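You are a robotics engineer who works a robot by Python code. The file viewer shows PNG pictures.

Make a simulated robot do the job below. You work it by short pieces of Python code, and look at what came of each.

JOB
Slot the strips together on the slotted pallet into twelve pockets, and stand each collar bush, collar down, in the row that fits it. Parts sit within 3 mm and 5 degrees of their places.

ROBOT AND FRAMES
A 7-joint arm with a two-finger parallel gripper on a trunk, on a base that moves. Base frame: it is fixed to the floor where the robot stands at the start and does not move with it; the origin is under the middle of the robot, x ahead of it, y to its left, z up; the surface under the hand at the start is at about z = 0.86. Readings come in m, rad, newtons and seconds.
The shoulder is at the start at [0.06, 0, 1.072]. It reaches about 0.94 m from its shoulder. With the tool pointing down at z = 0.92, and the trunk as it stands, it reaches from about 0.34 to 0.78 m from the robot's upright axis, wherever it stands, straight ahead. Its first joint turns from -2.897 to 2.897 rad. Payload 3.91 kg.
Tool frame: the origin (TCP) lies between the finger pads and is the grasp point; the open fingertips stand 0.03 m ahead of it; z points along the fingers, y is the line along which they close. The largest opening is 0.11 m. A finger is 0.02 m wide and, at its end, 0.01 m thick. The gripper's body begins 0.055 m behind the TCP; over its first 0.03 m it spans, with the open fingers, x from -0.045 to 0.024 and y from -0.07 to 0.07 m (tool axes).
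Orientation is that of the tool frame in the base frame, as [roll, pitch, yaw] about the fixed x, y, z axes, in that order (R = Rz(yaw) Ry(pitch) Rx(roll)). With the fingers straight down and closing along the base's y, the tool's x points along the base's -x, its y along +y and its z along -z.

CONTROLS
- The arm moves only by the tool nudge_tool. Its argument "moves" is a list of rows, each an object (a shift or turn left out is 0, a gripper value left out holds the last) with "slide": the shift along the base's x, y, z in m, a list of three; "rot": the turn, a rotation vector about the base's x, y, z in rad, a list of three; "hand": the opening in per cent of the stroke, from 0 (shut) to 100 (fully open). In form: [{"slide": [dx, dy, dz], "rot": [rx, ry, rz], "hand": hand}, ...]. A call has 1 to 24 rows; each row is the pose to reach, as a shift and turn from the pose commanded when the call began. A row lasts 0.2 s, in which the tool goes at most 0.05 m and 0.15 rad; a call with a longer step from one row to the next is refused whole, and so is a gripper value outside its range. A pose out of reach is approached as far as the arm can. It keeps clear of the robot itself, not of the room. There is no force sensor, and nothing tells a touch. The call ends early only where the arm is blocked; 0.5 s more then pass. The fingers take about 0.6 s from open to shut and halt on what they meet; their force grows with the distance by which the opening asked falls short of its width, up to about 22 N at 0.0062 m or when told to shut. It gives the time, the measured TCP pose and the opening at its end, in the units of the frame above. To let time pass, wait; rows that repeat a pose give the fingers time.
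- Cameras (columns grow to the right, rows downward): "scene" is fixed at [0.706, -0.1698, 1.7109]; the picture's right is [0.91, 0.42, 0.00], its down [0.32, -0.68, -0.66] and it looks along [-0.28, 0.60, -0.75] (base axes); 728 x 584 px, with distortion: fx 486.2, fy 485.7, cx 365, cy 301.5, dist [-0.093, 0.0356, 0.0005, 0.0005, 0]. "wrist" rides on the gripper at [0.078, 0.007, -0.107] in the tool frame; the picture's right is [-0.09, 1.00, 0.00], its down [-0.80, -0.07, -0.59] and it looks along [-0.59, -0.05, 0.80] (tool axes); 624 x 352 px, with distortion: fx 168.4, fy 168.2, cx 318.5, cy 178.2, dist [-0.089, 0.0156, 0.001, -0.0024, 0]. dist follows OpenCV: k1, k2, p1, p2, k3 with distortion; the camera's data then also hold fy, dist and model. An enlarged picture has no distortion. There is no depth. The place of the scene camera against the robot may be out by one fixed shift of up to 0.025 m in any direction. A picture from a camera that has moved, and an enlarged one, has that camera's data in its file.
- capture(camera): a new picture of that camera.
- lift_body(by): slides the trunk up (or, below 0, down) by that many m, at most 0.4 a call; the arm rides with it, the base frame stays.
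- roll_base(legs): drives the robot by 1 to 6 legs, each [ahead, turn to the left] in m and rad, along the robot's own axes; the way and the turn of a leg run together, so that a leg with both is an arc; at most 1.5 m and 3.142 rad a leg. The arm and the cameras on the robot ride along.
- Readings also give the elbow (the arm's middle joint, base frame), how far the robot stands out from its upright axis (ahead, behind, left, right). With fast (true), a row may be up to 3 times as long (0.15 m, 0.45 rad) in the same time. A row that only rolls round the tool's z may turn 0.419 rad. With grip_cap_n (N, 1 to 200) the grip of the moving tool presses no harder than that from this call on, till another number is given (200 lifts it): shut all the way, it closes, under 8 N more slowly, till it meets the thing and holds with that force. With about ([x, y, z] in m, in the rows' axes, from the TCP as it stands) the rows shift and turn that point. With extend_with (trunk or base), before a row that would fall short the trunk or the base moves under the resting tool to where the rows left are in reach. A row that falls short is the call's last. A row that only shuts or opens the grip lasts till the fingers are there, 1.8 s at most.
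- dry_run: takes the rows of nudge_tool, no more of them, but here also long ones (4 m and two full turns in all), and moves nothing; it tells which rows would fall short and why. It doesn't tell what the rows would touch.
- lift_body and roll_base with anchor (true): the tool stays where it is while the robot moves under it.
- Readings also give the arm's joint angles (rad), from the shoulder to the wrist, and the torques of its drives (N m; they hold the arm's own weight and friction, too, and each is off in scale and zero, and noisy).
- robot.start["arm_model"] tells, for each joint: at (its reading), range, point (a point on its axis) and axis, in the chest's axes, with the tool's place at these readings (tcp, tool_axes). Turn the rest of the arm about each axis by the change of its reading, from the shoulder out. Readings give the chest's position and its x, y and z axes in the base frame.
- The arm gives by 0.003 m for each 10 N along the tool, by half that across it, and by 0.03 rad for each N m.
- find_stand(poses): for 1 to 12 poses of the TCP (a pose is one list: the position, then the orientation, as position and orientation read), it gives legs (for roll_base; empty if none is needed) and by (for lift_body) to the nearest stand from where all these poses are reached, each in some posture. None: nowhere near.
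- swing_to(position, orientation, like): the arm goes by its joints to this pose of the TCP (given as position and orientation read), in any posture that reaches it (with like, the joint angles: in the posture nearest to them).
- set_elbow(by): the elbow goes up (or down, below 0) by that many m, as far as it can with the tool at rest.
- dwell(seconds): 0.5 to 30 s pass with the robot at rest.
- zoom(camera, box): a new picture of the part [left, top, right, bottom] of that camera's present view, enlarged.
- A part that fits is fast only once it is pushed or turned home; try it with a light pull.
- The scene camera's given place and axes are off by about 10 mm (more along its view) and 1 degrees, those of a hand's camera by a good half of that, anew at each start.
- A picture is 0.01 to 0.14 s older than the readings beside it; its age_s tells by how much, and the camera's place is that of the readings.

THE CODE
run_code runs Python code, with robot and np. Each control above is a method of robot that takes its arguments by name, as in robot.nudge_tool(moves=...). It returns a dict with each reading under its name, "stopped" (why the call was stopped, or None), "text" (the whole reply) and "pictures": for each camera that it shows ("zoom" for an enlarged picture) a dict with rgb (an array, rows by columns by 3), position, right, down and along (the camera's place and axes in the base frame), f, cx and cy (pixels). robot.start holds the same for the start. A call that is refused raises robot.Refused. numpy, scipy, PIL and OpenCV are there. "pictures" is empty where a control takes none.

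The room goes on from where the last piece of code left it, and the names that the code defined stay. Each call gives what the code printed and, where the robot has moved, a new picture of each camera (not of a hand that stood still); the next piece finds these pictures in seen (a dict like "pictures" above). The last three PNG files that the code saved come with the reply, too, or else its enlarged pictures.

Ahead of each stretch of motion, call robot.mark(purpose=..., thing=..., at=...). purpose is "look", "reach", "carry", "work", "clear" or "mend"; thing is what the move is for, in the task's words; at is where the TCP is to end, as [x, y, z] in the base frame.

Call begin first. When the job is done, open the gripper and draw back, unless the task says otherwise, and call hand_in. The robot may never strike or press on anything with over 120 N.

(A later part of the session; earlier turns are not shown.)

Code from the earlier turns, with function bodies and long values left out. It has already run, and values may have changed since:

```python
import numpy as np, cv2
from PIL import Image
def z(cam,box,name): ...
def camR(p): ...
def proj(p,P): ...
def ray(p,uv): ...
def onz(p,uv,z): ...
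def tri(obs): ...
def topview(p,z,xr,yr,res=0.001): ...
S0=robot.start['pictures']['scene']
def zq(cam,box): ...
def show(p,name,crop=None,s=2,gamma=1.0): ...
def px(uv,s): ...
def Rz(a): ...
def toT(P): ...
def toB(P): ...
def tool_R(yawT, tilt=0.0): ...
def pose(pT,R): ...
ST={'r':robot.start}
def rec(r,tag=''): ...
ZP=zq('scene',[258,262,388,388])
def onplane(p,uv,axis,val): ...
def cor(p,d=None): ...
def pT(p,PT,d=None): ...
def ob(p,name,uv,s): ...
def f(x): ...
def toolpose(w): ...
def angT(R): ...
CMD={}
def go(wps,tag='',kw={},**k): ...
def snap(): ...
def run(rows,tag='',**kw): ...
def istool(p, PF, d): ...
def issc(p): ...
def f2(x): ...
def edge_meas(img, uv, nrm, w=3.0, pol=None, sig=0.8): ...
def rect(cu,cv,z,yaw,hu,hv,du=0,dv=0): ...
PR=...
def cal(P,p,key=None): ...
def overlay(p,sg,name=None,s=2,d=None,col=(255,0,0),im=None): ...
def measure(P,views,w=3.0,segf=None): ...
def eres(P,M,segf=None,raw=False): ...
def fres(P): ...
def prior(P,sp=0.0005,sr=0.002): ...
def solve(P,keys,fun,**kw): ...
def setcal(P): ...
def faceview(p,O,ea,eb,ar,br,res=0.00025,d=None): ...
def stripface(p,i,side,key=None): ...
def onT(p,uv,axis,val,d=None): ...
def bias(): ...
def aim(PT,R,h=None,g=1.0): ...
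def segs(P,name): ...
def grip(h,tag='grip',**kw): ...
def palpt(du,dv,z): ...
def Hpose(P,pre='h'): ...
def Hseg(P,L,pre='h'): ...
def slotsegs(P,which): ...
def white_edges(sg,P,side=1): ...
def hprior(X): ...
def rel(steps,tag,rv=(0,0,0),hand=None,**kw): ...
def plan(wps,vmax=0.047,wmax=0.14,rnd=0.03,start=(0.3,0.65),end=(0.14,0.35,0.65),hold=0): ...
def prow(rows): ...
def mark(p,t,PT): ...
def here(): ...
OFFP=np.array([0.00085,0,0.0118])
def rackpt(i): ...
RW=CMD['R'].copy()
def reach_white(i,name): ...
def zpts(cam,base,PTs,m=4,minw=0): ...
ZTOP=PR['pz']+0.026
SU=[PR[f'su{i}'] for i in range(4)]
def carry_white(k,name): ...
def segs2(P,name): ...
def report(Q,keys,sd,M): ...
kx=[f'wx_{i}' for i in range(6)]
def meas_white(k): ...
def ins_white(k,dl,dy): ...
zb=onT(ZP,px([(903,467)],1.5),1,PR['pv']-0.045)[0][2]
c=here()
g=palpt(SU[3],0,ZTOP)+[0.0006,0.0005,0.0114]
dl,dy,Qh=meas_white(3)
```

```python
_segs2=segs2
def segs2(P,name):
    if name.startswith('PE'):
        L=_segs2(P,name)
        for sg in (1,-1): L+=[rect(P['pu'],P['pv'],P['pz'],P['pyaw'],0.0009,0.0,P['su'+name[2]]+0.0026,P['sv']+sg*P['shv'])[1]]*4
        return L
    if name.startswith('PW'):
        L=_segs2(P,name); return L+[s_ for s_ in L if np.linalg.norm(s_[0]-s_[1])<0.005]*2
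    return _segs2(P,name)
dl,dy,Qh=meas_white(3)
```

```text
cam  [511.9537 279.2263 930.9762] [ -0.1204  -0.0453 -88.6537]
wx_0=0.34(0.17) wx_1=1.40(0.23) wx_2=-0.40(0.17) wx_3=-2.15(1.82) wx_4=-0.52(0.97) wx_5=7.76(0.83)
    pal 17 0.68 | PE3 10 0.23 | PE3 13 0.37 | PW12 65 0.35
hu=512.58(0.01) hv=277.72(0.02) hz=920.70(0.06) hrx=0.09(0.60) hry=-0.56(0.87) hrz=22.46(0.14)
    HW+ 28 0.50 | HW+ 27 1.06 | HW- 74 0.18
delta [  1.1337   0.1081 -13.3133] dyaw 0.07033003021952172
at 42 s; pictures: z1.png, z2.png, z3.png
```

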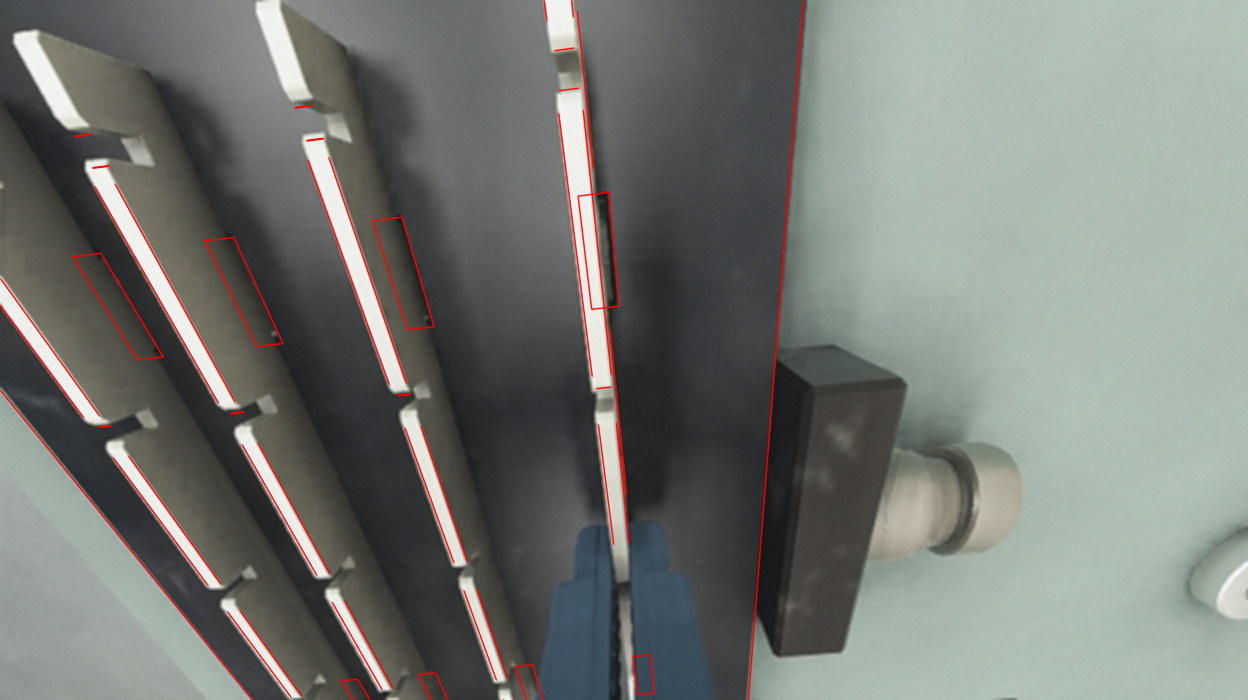

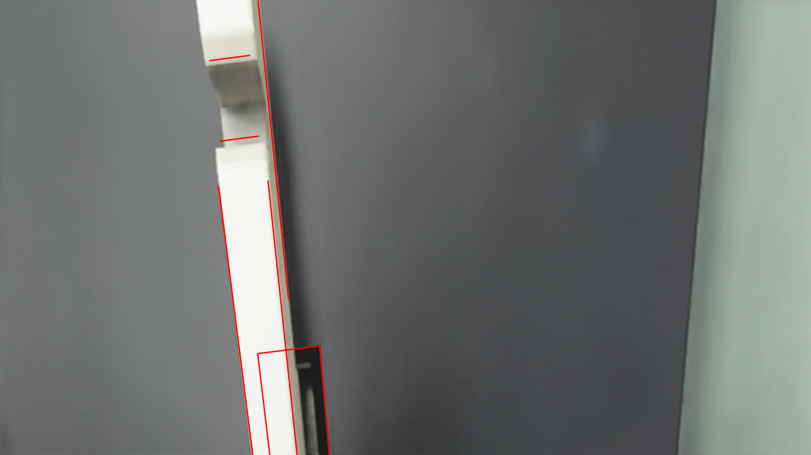

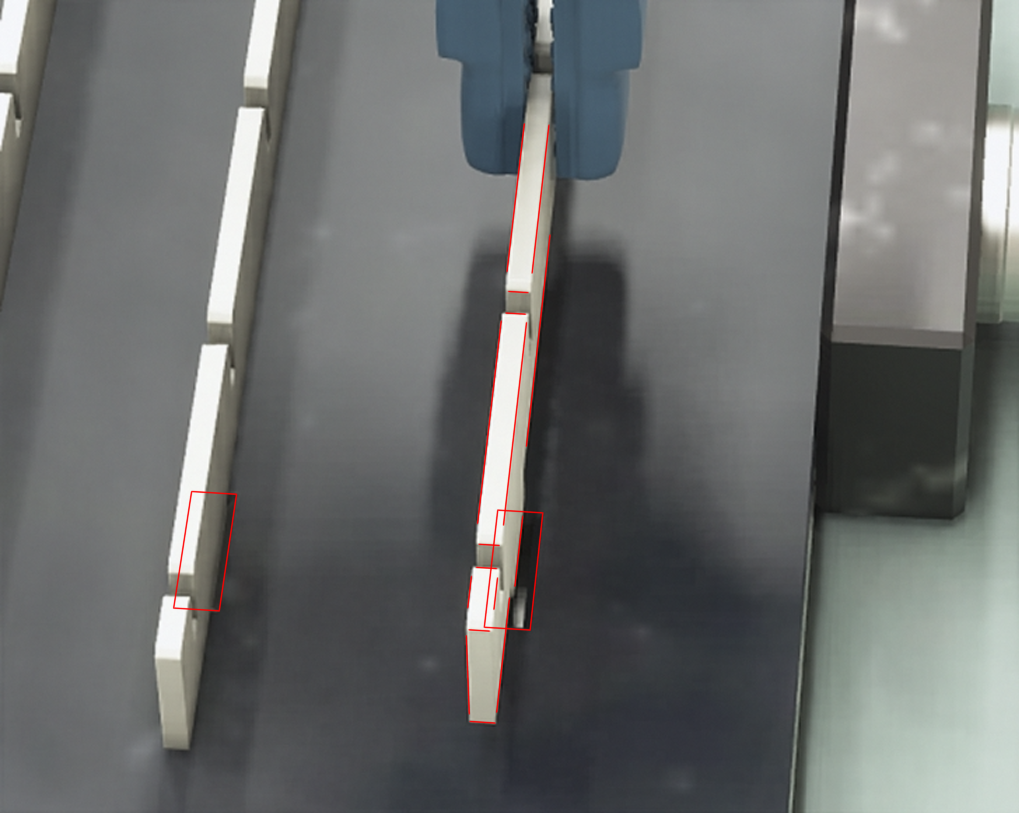

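```python
ok=ins_white(3,np.array([1.15,-0.1,-13.2]),0.0); print(ok)
W9=snap()
Z9=zq('wrist',[60,0,400,230]);show(Z9,'z1.png',s=2)
```

```text
ins rows 4 t 42.9 stopped None open 0.0033 q [0.312, 0.511, 0.031, 2.011, -0.026, 0.621, 1.279]
  cmd  [515.4636 278.2235 917.5879] [  0.       0.     -88.6517]
  read [513.6949 280.6488 918.5   ] [ -0.1485   0.0573 -88.7576]
hu=514.08(0.02) hz=907.36(0.05)
    HW- 70 0.24
seat err [ 0.3701  0.     -0.0308] [-0.34, -16.33, 0.33, -5.44, -0.02, -0.17, 0.03]
True
  cam  [513.8472 278.9728 917.6595] [ -0.0108  -0.0429 -88.7527]
at 43 s; pictures: scene, wrist, z3.png, z1.png
```

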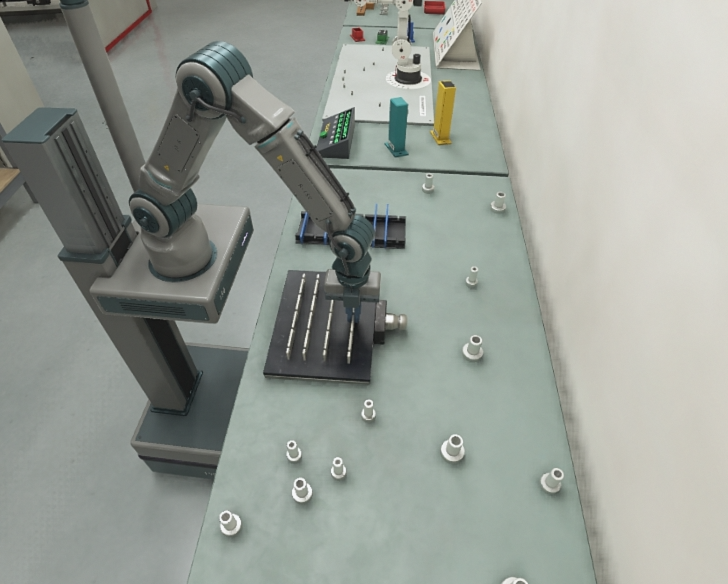

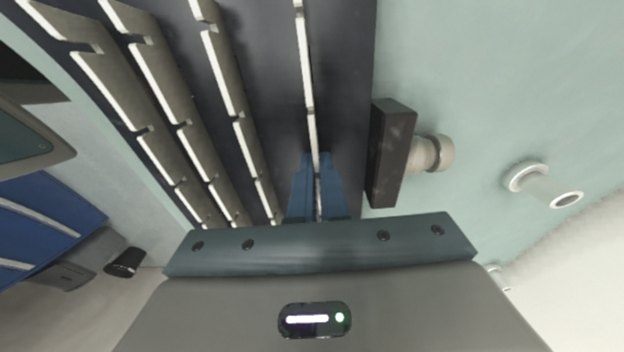

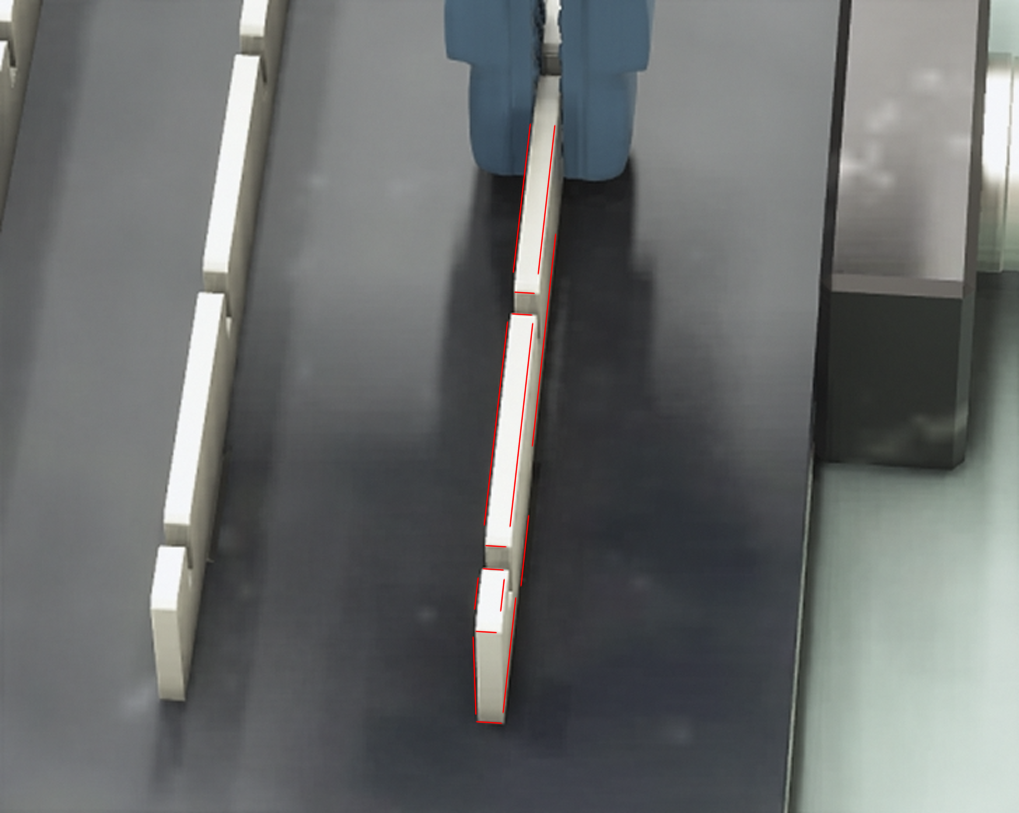

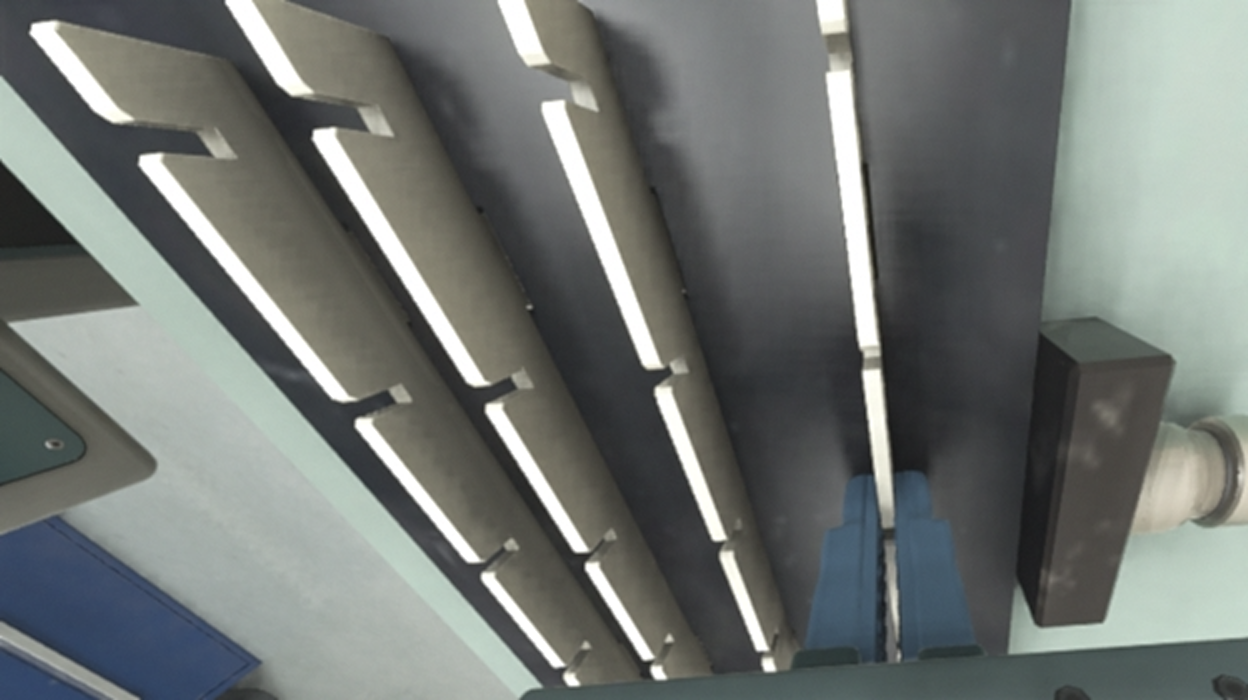

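```python
RB=tool_R(PR['pyaw']+0.0005); RWp=Rz(np.pi)@RW
WIDE={1:-1,4:-1,8:-1,3:1,7:1}
def reach_blue(i,name):
    c=here(); sg=WIDE[i]; R=RW if sg<0 else RWp
    g=rackpt(i)+OFFP+np.array([0.00018,-0.008,0])*sg+[0.0002,0,0]; zt=0.960
    mark('reach',name,g)
    rows=plan([([c[0],c[1],zt],CMD['R']),([g[0],g[1],zt],R),(g,R)],rnd=0.02)
    t=robot.dry_run(moves=rows)['text']; assert t.startswith('every'),t
    return run(rows,'reach%d'%i)
mark('clear','fourth white strip',here()); grip(18,'open')
reach_blue(8,'first blue strip')
show(zq('wrist',[265,130,375,192]),'z1.png',s=1.5)
ZWa=zq('scene',[283,268,368,322]);ZWb=zq('scene',[278,312,363,370])
def wsegs(P,j,ks=(-2,-1,0,1,2)):
    L=[]
    for a0 in (-95,-45,5,55): L+=[((-2.03,a0,0),(-2.03,a0+40,0)),((2,a0,0),(2,a0+40,0)),((2.03,a0,-26),(2.03,a0+8,-26))]
    for k in ks:
        for e in (-2.2,2.2): L+=[((-1.6,k*50+e,-1.5),(1.6,k*50+e,-1.5))]*2
    L+=[((-2,-114,-26),(2,-114,-26))]*3
    return Hseg(P,L,f'W{j}')
_segs3=segs2
def segs2(P,name):
    if name[0]=='W': return wsegs(P,int(name[1]))
    return _segs3(P,name)
def fit_whites(pics,fixz=True):
    for j in range(4):
        t=palpt(SU[j],0,ZTOP); PR.update({f'W{j}u':t[0],f'W{j}v':t[1],f'W{j}z':t[2],f'W{j}rx':0,f'W{j}ry':0,f'W{j}rz':PR['pyaw']})
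        ks=[f'W{j}{a}' for a in ('u','v','ry','rz')]
        for w in (4,2.5,2):
            M=measure(PR,[(p,None,[f'W{j}']) for p in pics],w,segs2); sd=solve(PR,ks,lambda X:np.concatenate(eres(X,M,segs2)))
        report(PR,ks,sd,M); print('   off',(np.array([PR[f'W{j}u'],PR[f'W{j}v']])-t[:2])*1000)
fit_whites([ZWa,ZWb])
overlay(ZWa,sum([wsegs(PR,j) for j in range(4)],[]),'z2.png',1.6);overlay(ZWb,sum([wsegs(PR,j) for j in range(4)],[]),'z3.png',1.6)
```

```text
open rows 1 t 43.5 stopped None open 0.0195 q [0.312, 0.511, 0.031, 2.011, -0.028, 0.621, 1.279]
  cmd  [515.4636 278.2235 917.5879] [  0.       0.     -88.6517]
  read [513.9175 280.6705 918.4   ] [ -0.034    0.0573 -88.7576]
reach8 rows 12 t 46.4 stopped None open 0.0195 q [-0.353, 0.665, 0.082, 1.737, -0.075, 0.744, 2.012]
  cmd  [566.9279 617.5883 910.5   ] [  0.       0.     -88.6517]
  read [565.5977 618.1662 911.6   ] [ -0.1485   0.0573 -88.7576]
W0u=387.78(0.01) W0v=274.91(0.03) W0ry=12.38(1.97) W0rz=23.39(0.27)
    W0 72 0.15 | W0 62 0.15
   off [ 0.1681 -0.0731]
W1u=421.61(0.01) W1v=276.24(0.02) W1ry=20.93(2.60) W1rz=24.01(0.28)
    W1 70 0.15 | W1 63 0.14
   off [-0.0309  0.4918]
W2u=463.79(0.01) W2v=277.23(0.03) W2ry=19.81(2.78) W2rz=23.73(0.28)
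    W2 70 0.19 | W2 62 0.22
   off [0.1184 0.5384]
W3u=513.92(0.02) W3v=277.84(0.02) W3ry=6.74(1.42) W3rz=24.41(0.26)
    W3 70 0.25 | W3 64 0.18
   off [0.2096 0.0211]
at 46 s; pictures: scene, wrist, z1.png, z2.png, z3.png
```

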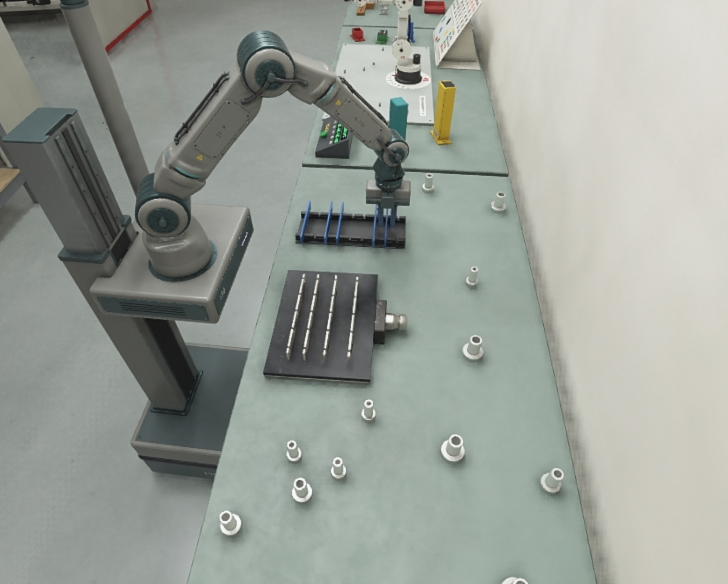

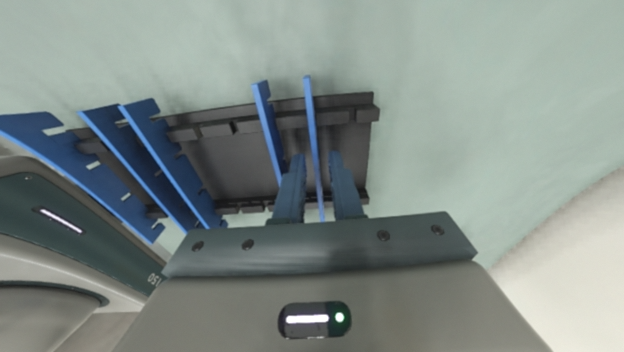

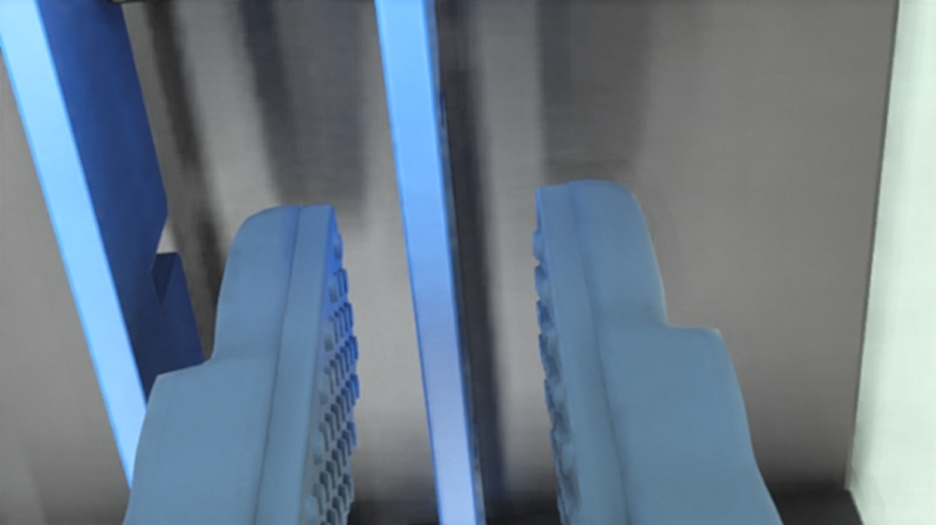

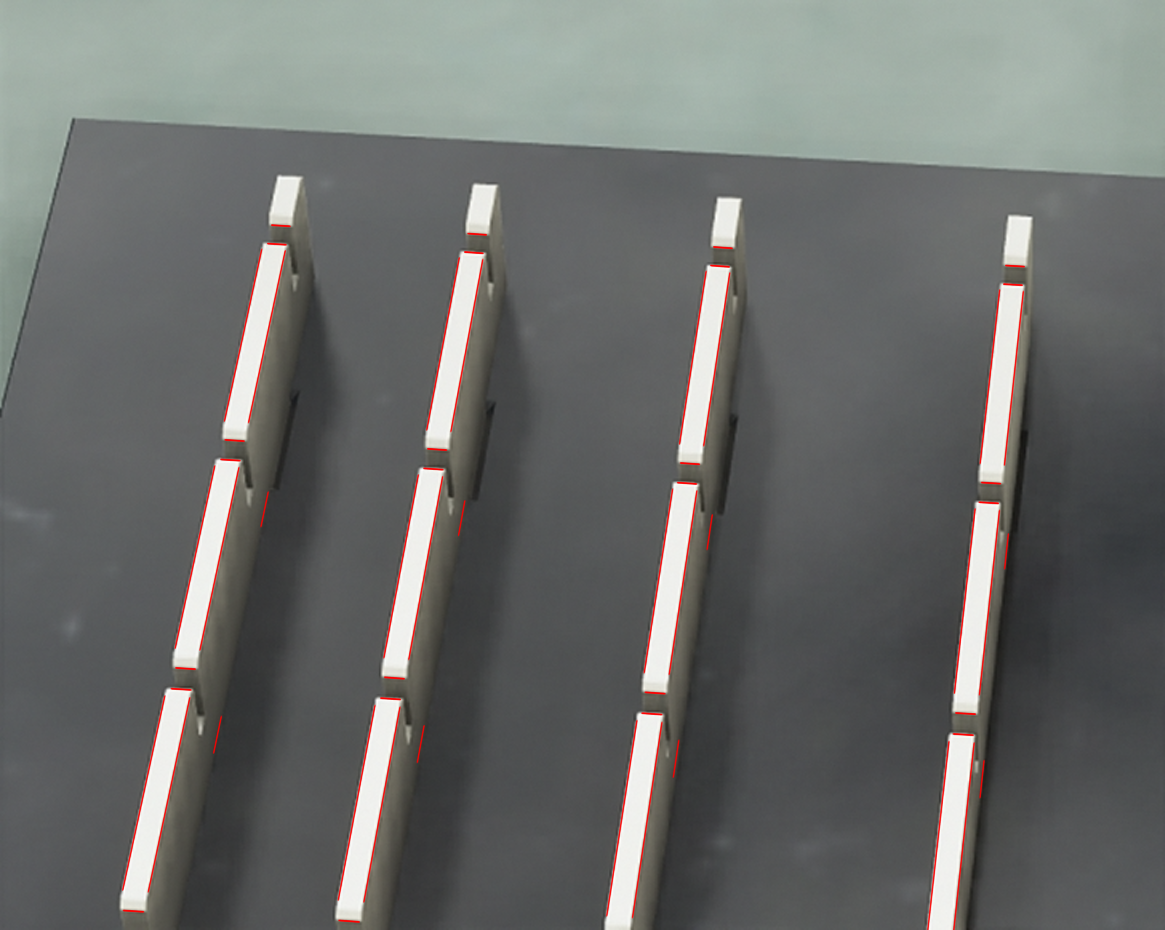

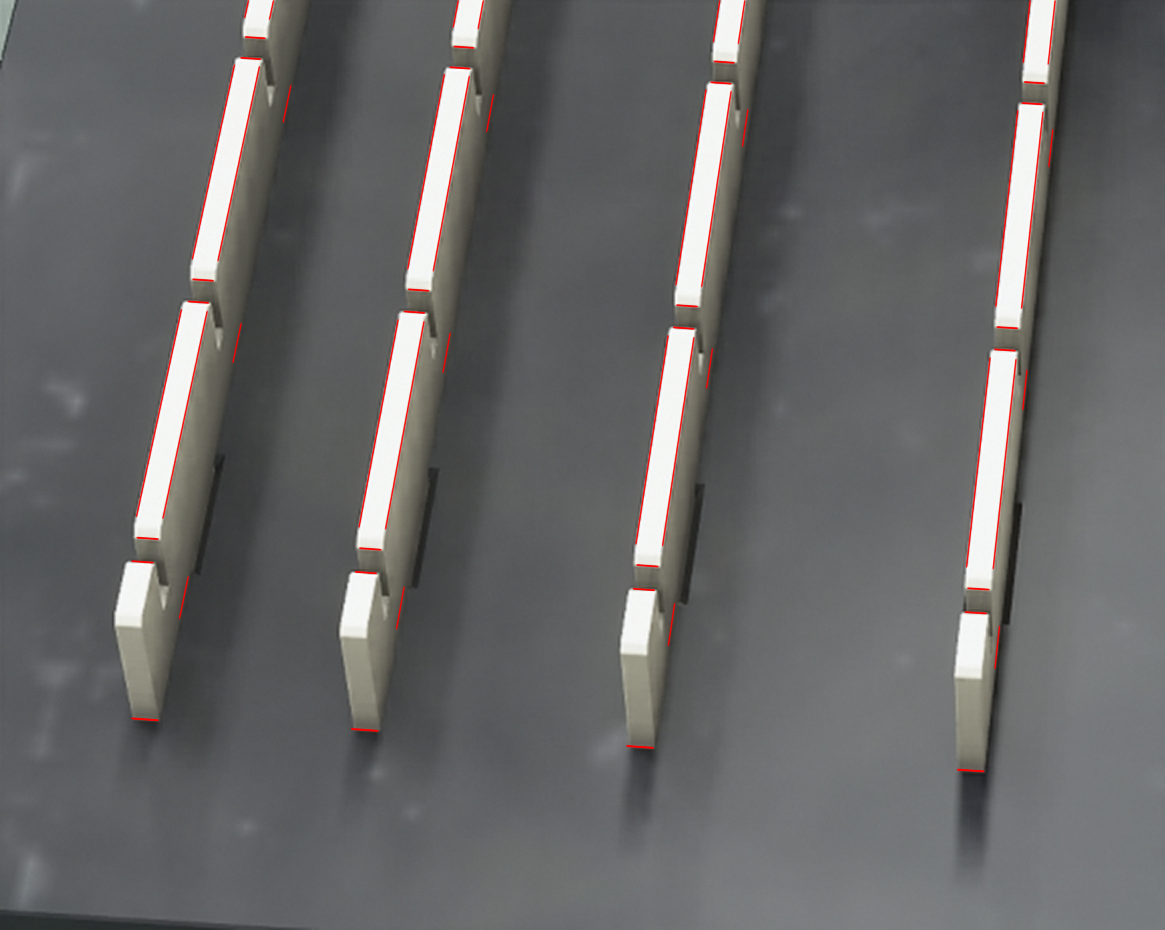

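```python
SUC=(SU[0]+SU[3])/2
def bluetgt(k):
    U=np.array([[PR[f'W{j}u'],PR[f'W{j}v']] for j in range(4)]); yaw=PR['pyaw']
    nom=np.array([palpt(SU[j],0,0)[:2] for j in range(4)]); off=(U-nom).mean(0)
    return palpt(SUC,k*0.05,ZTOP)+np.r_[off,0]
OFFB=np.array([-0.008+0.0009,-0.00018,0.0114])
def carry_blue(k,name):
    grip(0)
    c=here(); g=bluetgt(k)+OFFB; zt=0.966
    mark('carry',name,g)
    rows=plan([([c[0],c[1],zt],CMD['R']),([g[0],g[1]+0.006,zt],RB),(g+[0,0,0.030],RB)],rnd=0.024,end=(0.14,0.4))
    t=robot.dry_run(moves=rows)['text']; assert t.startswith('every'),t
    return run(rows,'carry')
carry_blue(0,'first blue strip'); W10=snap()
h=here()-OFFB
Za=zq('wrist',[170,0,470,210]);show(Za,'z1.png',s=2)
Zb=zq('wrist',[255,50,375,120]);show(Zb,'z2.png',s=2)
Ze=zpts('scene',S0,[h+[-0.08,0,0.005],h+[0.08,0,0.005],h+[-0.08,-0.03,-0.05],h+[0.08,-0.03,-0.05]],2);show(Ze,'z3.png',s=2)
```

```text
grip rows 1 t 46.9 stopped None open 0.0033 q [-0.353, 0.667, 0.082, 1.737, -0.075, 0.744, 2.012]
  cmd  [566.9279 617.5883 910.5   ] [  0.       0.     -88.6517]
  read [565.7052 618.4463 911.1   ] [ -0.1485   0.0573 -88.7576]
carry rows 15 t 50.4 stopped None open 0.0033 q [0.668, 0.347, 0.374, 2.215, -0.222, 0.614, -0.162]
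  cmd  [443.6802 276.4671 948.7879] [-0.     -0.      1.3197]
  read [443.3938 278.6068 948.2   ] [-0.0913  0.0573  1.1501]
  cam  [442.6683 278.0721 947.5164] [-0.1724  0.1513  1.1814]
at 50 s; pictures: scene, wrist, z1.png, z2.png, z3.png
```

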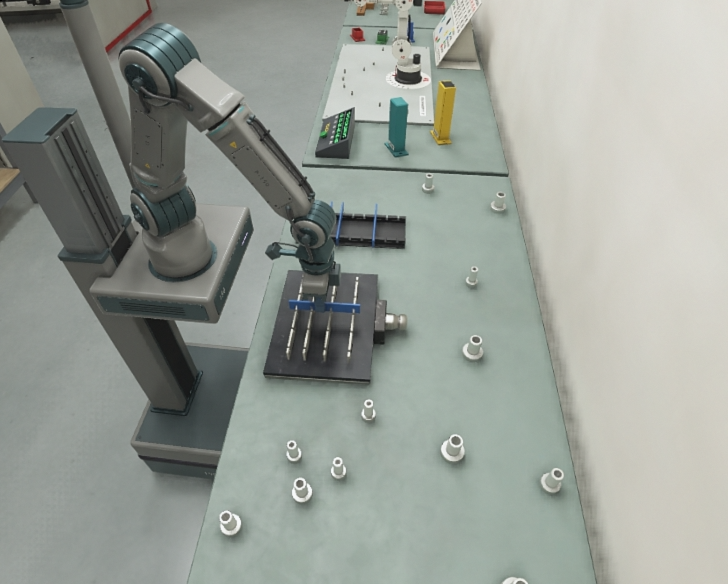

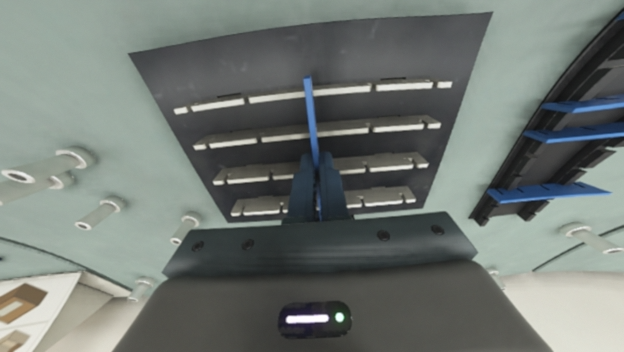

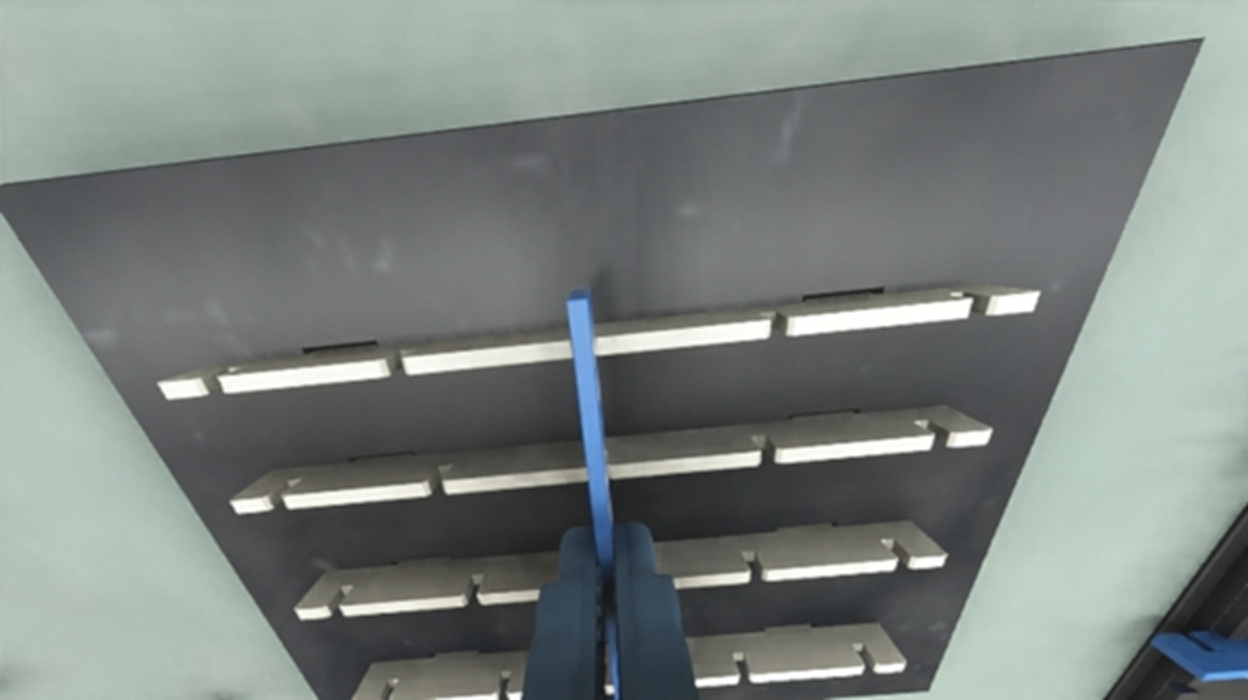

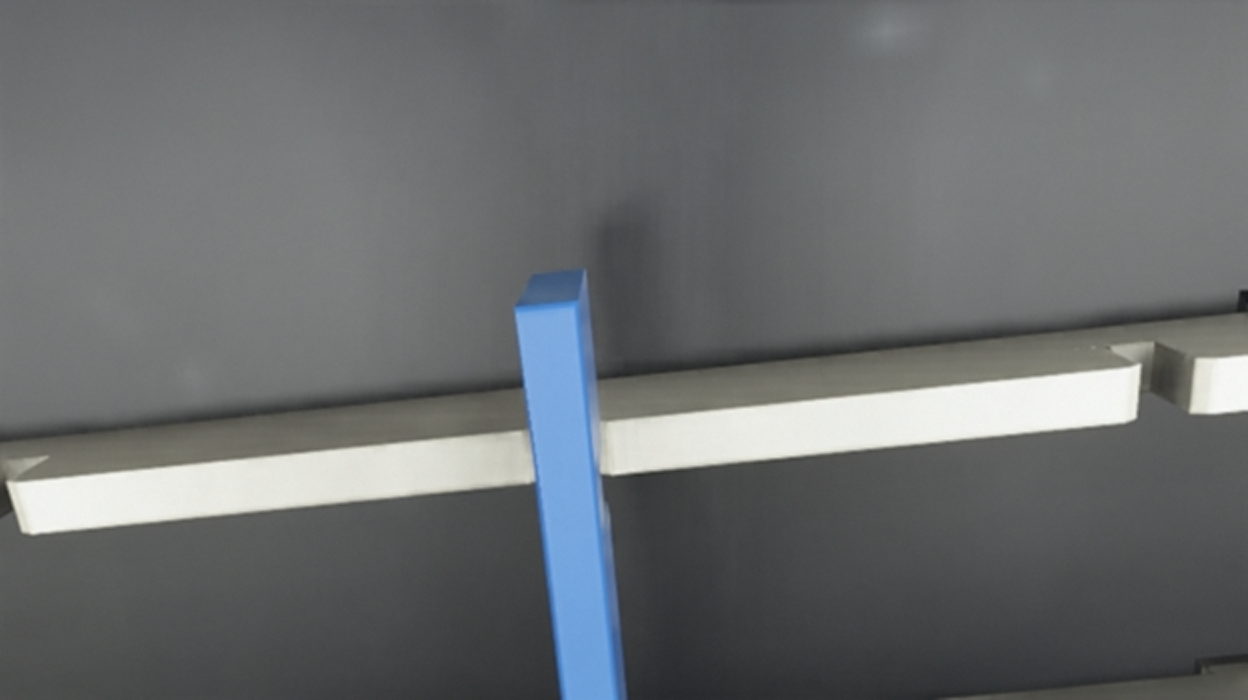

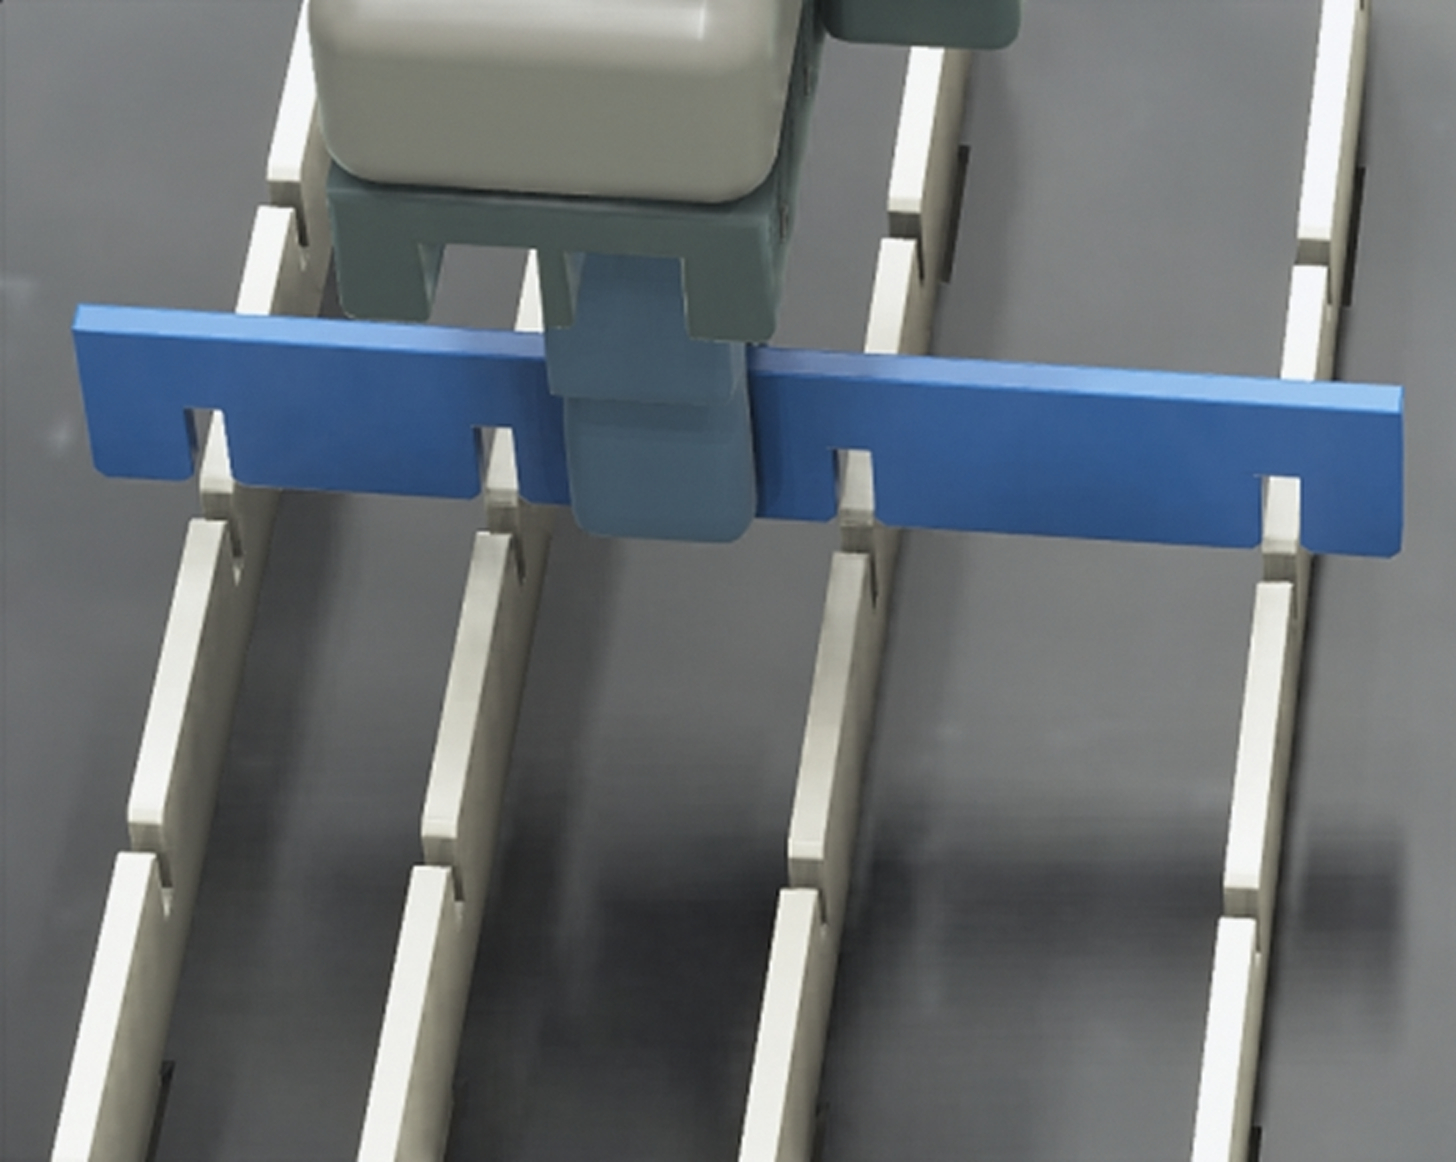

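```python
BS=[-63,-29,13,63]
def blue_edges(kind):
    L=[]
    if kind=='w':
        for x0 in (-75,-50): L+=[((x0,-2,0),(x0+23,-2,0)),((x0,2,0),(x0+23,2,0))]
        L+=[((-77,-1.5,0),(-77,1.5,0))]*2
    else:
        for x0,x1 in ((-75,-32),(16,45),(45,75)): L+=[((x0,2,0),(x1,2,0)),((x0,-2,0),(x1,-2,0))]
        for x0,x1 in ((-75,-67),(-58,-34),(18,58),(67,75)): L+=[((x0,-2,-26),(x1,-2,-26))]
        L+=[((-77,-2,-2),(-77,-2,-23))]*2+[((77,-2,-2),(77,-2,-23))]
        for s_ in BS: L+=[((s_+2.2,-2,-14),(s_+2.2,-2,-24)),((s_-1,-2,-13),(s_+1.8,-2,-13))]
    return L
def wsegs_w(P,j,k):
    L=[]
    for a0 in (-95,-45,5,55):
        a,b=a0,a0+40
        if abs(a-k*50)<6: a+=8 if j<2 else 22
        if abs(b-k*50)<6: b-=8 if j<2 else 22
        L+=[((-2.03,a,0),(-2.03,b,0)),((2.03,a,0),(2.03,b,0))]
    for kk in range(-2,3):
        if kk!=k and abs(kk-k)<=2:
            for e in (-2.2,2.2): L+=[((-1.6,kk*50+e,-1.5),(1.6,kk*50+e,-1.5))]*2
    return Hseg(P,L,f'W{j}')
_segs4=segs2
def segs2(P,name):
    if name=='HBw': return Hseg(P,blue_edges('w'))
    if name=='HBs': return Hseg(P,blue_edges('s'))
    if name[0]=='X': return wsegs_w(P,int(name[1]),int(name[2:]))
    if name[0]=='B':
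        k=int(name[1:]); return Hseg(P,[((x0,y,0),(x0+45,y,0)) for x0 in (-75,-25,25) for y in (-2,2)],f'B{k}')
    return _segs4(P,name)
PUT=[]
def meas_blue(k):
    W=snap(); Q=dict(PR); [Q.__setitem__(a,0.0) for a in kx]
    h=here()-OFFB; hc=toT(ST['p'])-here(); Q.update(hu=h[0],hv=h[1]+0.5*hc[1],hz=h[2],hrx=0,hry=0.0,hrz=PR['pyaw'])
    a=zq('wrist',[110,0,520,230]); b=zq('wrist',[255,55,375,155]); l=zq('wrist',[160,60,315,180]); r_=zq('wrist',[305,50,470,170])
    e=zpts('scene',S0,[h+[-0.08,0,0.005],h+[0.08,0,0.005],h+[-0.08,-0.03,-0.05],h+[0.08,-0.03,-0.05]],2)
    put=[f'B{q}' for q in PUT if abs(q-k)<=2]
    X=[f'X{j}{k}' for j in range(3)]
    Vp=[(a,'wx_',['pal']),(l,'wx_',X+put),(r_,'wx_',X+put),(b,'wx_',X[:2])]
    for w,V in ((5,Vp[:1]),(6,Vp),(4,Vp),(2.5,Vp),(2,Vp)):
        M=measure(Q,V,w,segs2); sd=solve(Q,kx,lambda X:np.concatenate(eres(X,M,segs2)+[prior(X,0.001,0.002)]))
    report(Q,kx,sd,M)
    Vh=[(b,'wx_',['HBw']),(e,None,['HBs'])]; kh=['hu','hv','hz','hrx','hry','hrz']
    hp=lambda X:np.array([X['hrx']/0.003,X['hry']/0.01,(X['hrz']-PR['pyaw'])/0.005])
    for w in (8,5,3,2):
        M=measure(Q,Vh,w,segs2); sd=solve(Q,kh,lambda X:np.concatenate(eres(X,M,segs2)+[hp(X)]))
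    report(Q,kh,sd,M)
    dl=(bluetgt(k)-[Q['hu'],Q['hv'],Q['hz']])*1000; dy=PR['pyaw']-Q['hrz']; print('delta',dl,'dyaw',dy*1000)
    dd=cal(Q,a,'wx_')
    overlay(a,sum([segs2(Q,n) for n in ['pal','HBw']+X+put],[]),'z1.png',2,d=dd)
    im=np.vstack([overlay(p,sum([segs2(Q,n) for n in ['HBw']+X+put],[]),None,1.6,d=dd) for p in (l,r_)]); Image.fromarray(im).save('z2.png')
    overlay(e,segs2(Q,'HBs')+sum([wsegs(Q,j) for j in range(4)],[]),'z3.png',1.6)
    return dl,dy,Q
dl,dy,Qh=meas_blue(0)
```

```text
cam  [442.6683 278.0721 947.5164] [-0.1724  0.1513  1.1814]
wx_0=-1.06(0.08) wx_1=0.04(0.11) wx_2=-0.01(0.05) wx_3=-4.12(0.81) wx_4=1.90(0.44) wx_5=-0.28(0.23)
    pal 54 0.39 | X00 56 0.08 | X10 48 0.21 | X20 8 0.37 | X00 55 0.09 | X10 51 0.25 | X20 12 0.50 | X00 73 0.20 | X10 80 0.27
hu=451.69(0.03) hv=277.50(0.07) hz=936.42(0.09) hrx=-0.75(1.38) hry=9.87(1.56) hrz=24.24(1.33)
    HBw 39 0.46 | HBs 118 0.15
delta [ -0.9067  -0.8528 -29.034 ] dyaw -1.7029119937357027
at 50 s; pictures: z1.png, z2.png, z3.png
```

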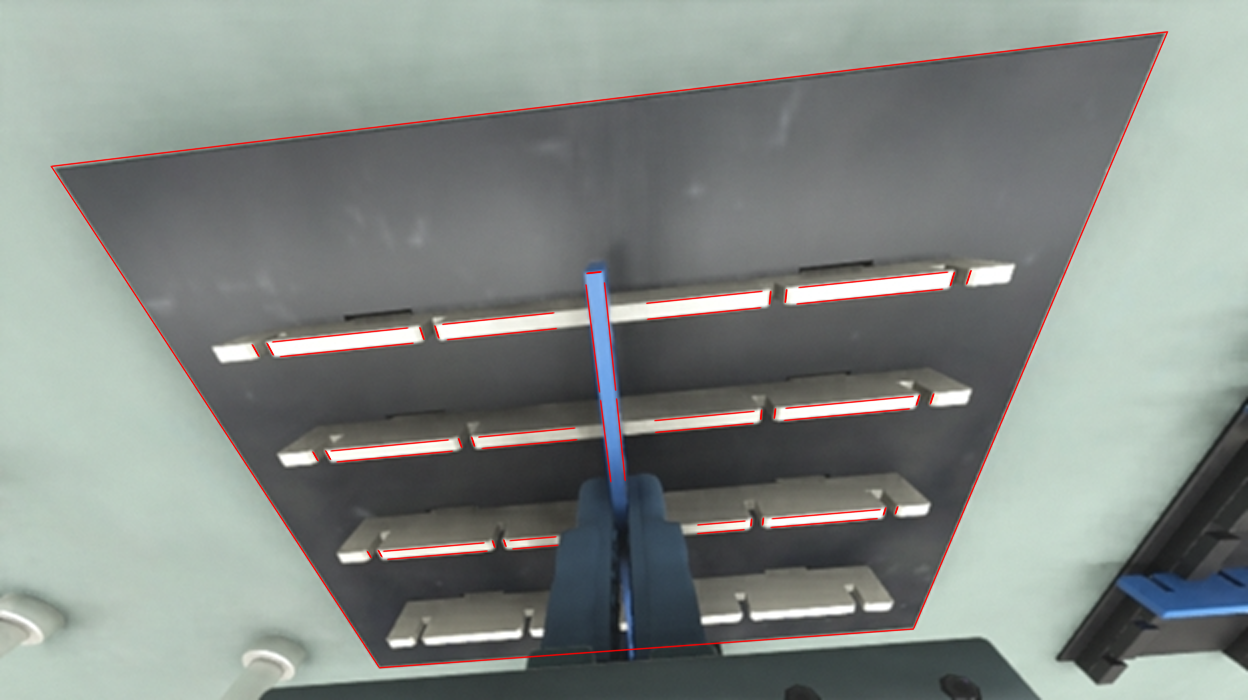

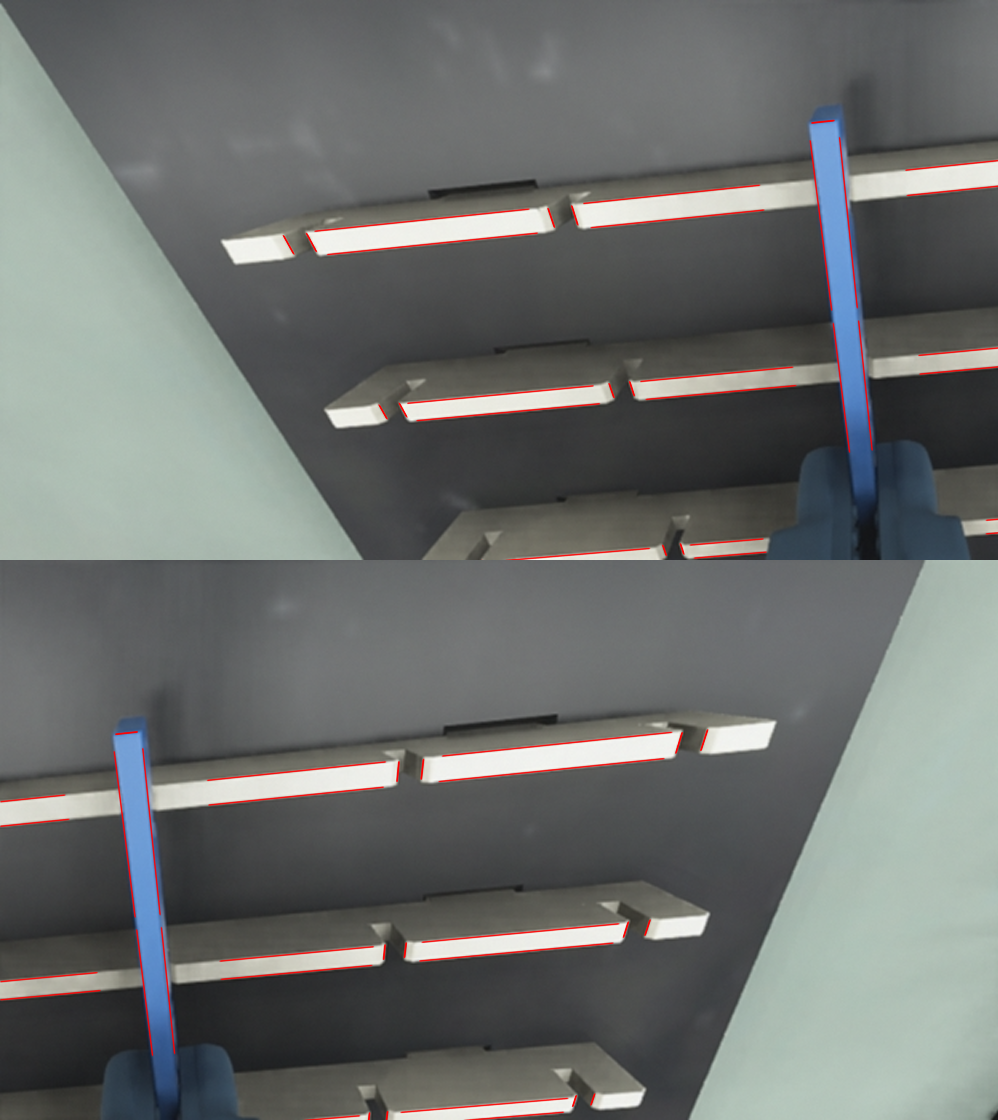

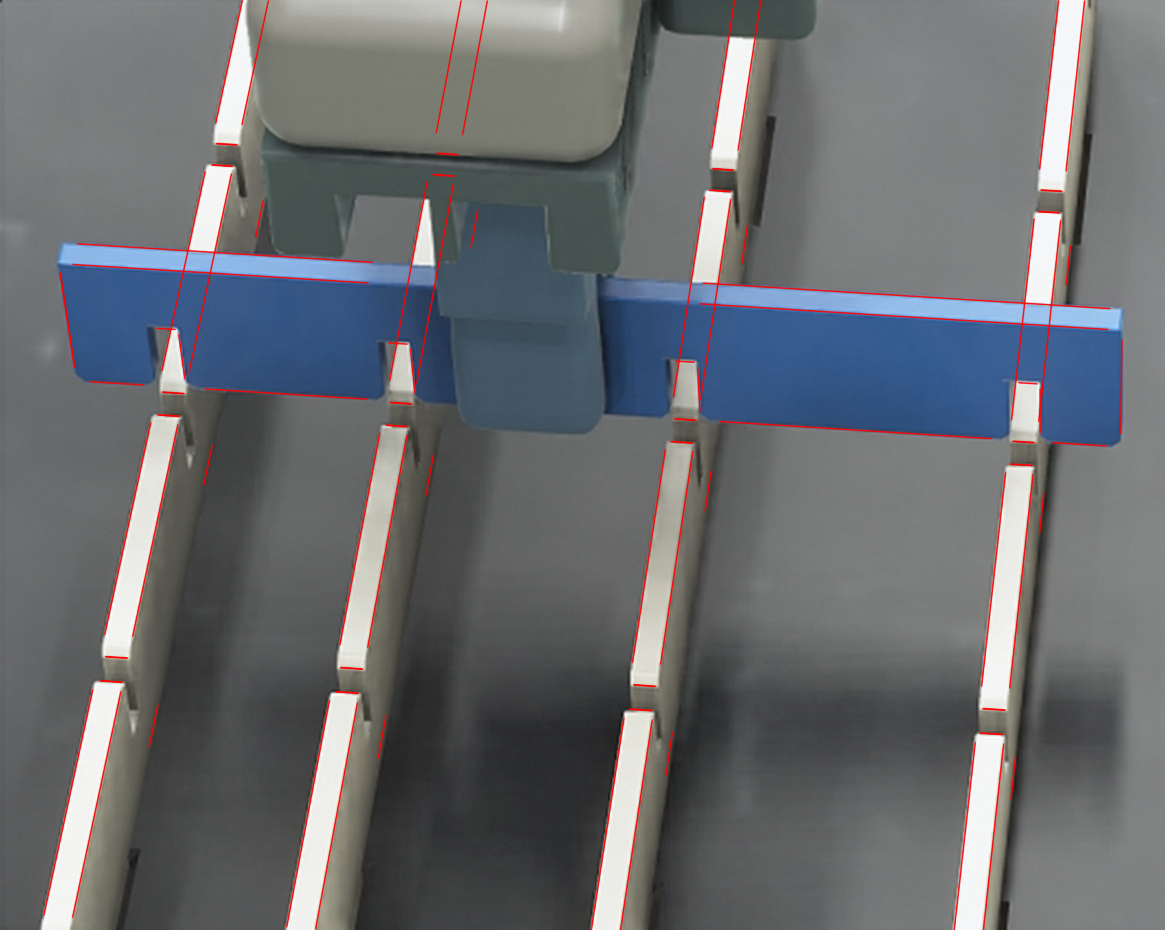

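```python
def ins_blue(k,Q,press=1.3):
    t=bluetgt(k); o=np.array([Q['hu'],Q['hv'],Q['hz']])
    rv=np.array([0,-0.8*Q['hry'],0.6*(PR['pyaw']-Q['hrz'])])
    d=(t-o-np.cross(rv,o-here()))*1000; z=d[2]-press; print('move',d,rv*1000)
    r=rel([(d[0],d[1],z*f) for f in (0.05,0.14,0.32,0.55,0.8,1.0)],'ins',rv=rv)
    P=dict(PR); P.update(hu=t[0],hv=t[1],hz=t[2],hrx=0,hry=0,hrz=PR['pyaw'])
    e=zpts('scene',S0,[t+[-0.08,0,0.015],t+[0.08,0,0.015],t+[-0.08,-0.03,-0.03],t+[0.08,-0.03,-0.03]],2)
    overlay(e,segs2(P,'HBt'),'z3.png',1.6)
    kh=['hu','hz','hry']
    for w in (6,3,2):
        M=measure(P,[(e,None,['HBt'])],w,segs2); sd=solve(P,kh,lambda X:np.concatenate(eres(X,M,segs2)))
    report(P,kh,sd,M); err=(np.array([P['hu'],P['hv'],P['hz']])-t)*1000; print('seat err',err,r['joint torques'])
    med=np.median(np.abs(np.concatenate(eres(P,M,segs2,raw=True))))
    for a in ('u','v','z','rx','ry','rz'): PR[f'B{k}{a}']={'u':t[0],'v':t[1],'z':t[2],'rx':0,'ry':0,'rz':PR['pyaw']}[a]
    return r['stopped'] is None and np.abs(err).max()<0.8 and med<0.5 and abs(P['hry'])<0.008
_segs5=segs2
def segs2(P,name):
    if name=='HBt':
        L=[]
        for x0,x1 in ((-76,-67),(-58,-34),(18,58),(67,76)): L+=[((x0,2,0),(x1,2,0)),((x0,-2,0),(x1,-2,0)),((x0+1,-2,-26),(x1-1,-2,-26))]
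        L+=[((-77,-2,-2),(-77,-2,-23)),((77,-2,-2),(77,-2,-23))]
        return Hseg(P,L)
    return _segs5(P,name)
ok=ins_blue(0,Qh); print(ok)
show(zq('wrist',[240,50,400,150]),'z1.png',s=2)
```

```text
move [ -1.0054  -0.8447 -29.0972] [ 0.     -7.8941 -1.0217]
ins rows 6 t 51.9 stopped None open 0.0033 q [0.639, 0.41, 0.335, 2.238, -0.264, 0.524, -0.127]
  cmd  [442.6748 275.6225 918.3907] [-0.0102 -0.4522  1.2612]
  read [441.6143 277.0405 918.    ] [-0.0913 -0.2865  1.0928]
hu=450.96(0.08) hz=907.18(0.02) hry=0.76(0.38)
    HBt 84 0.19
seat err [ 0.1832  0.     -0.2073] [0.28, -14.15, 1.21, -4.88, -0.04, -0.11, -0.01]
True
at 52 s; pictures: scene, wrist, z3.png, z1.png
```

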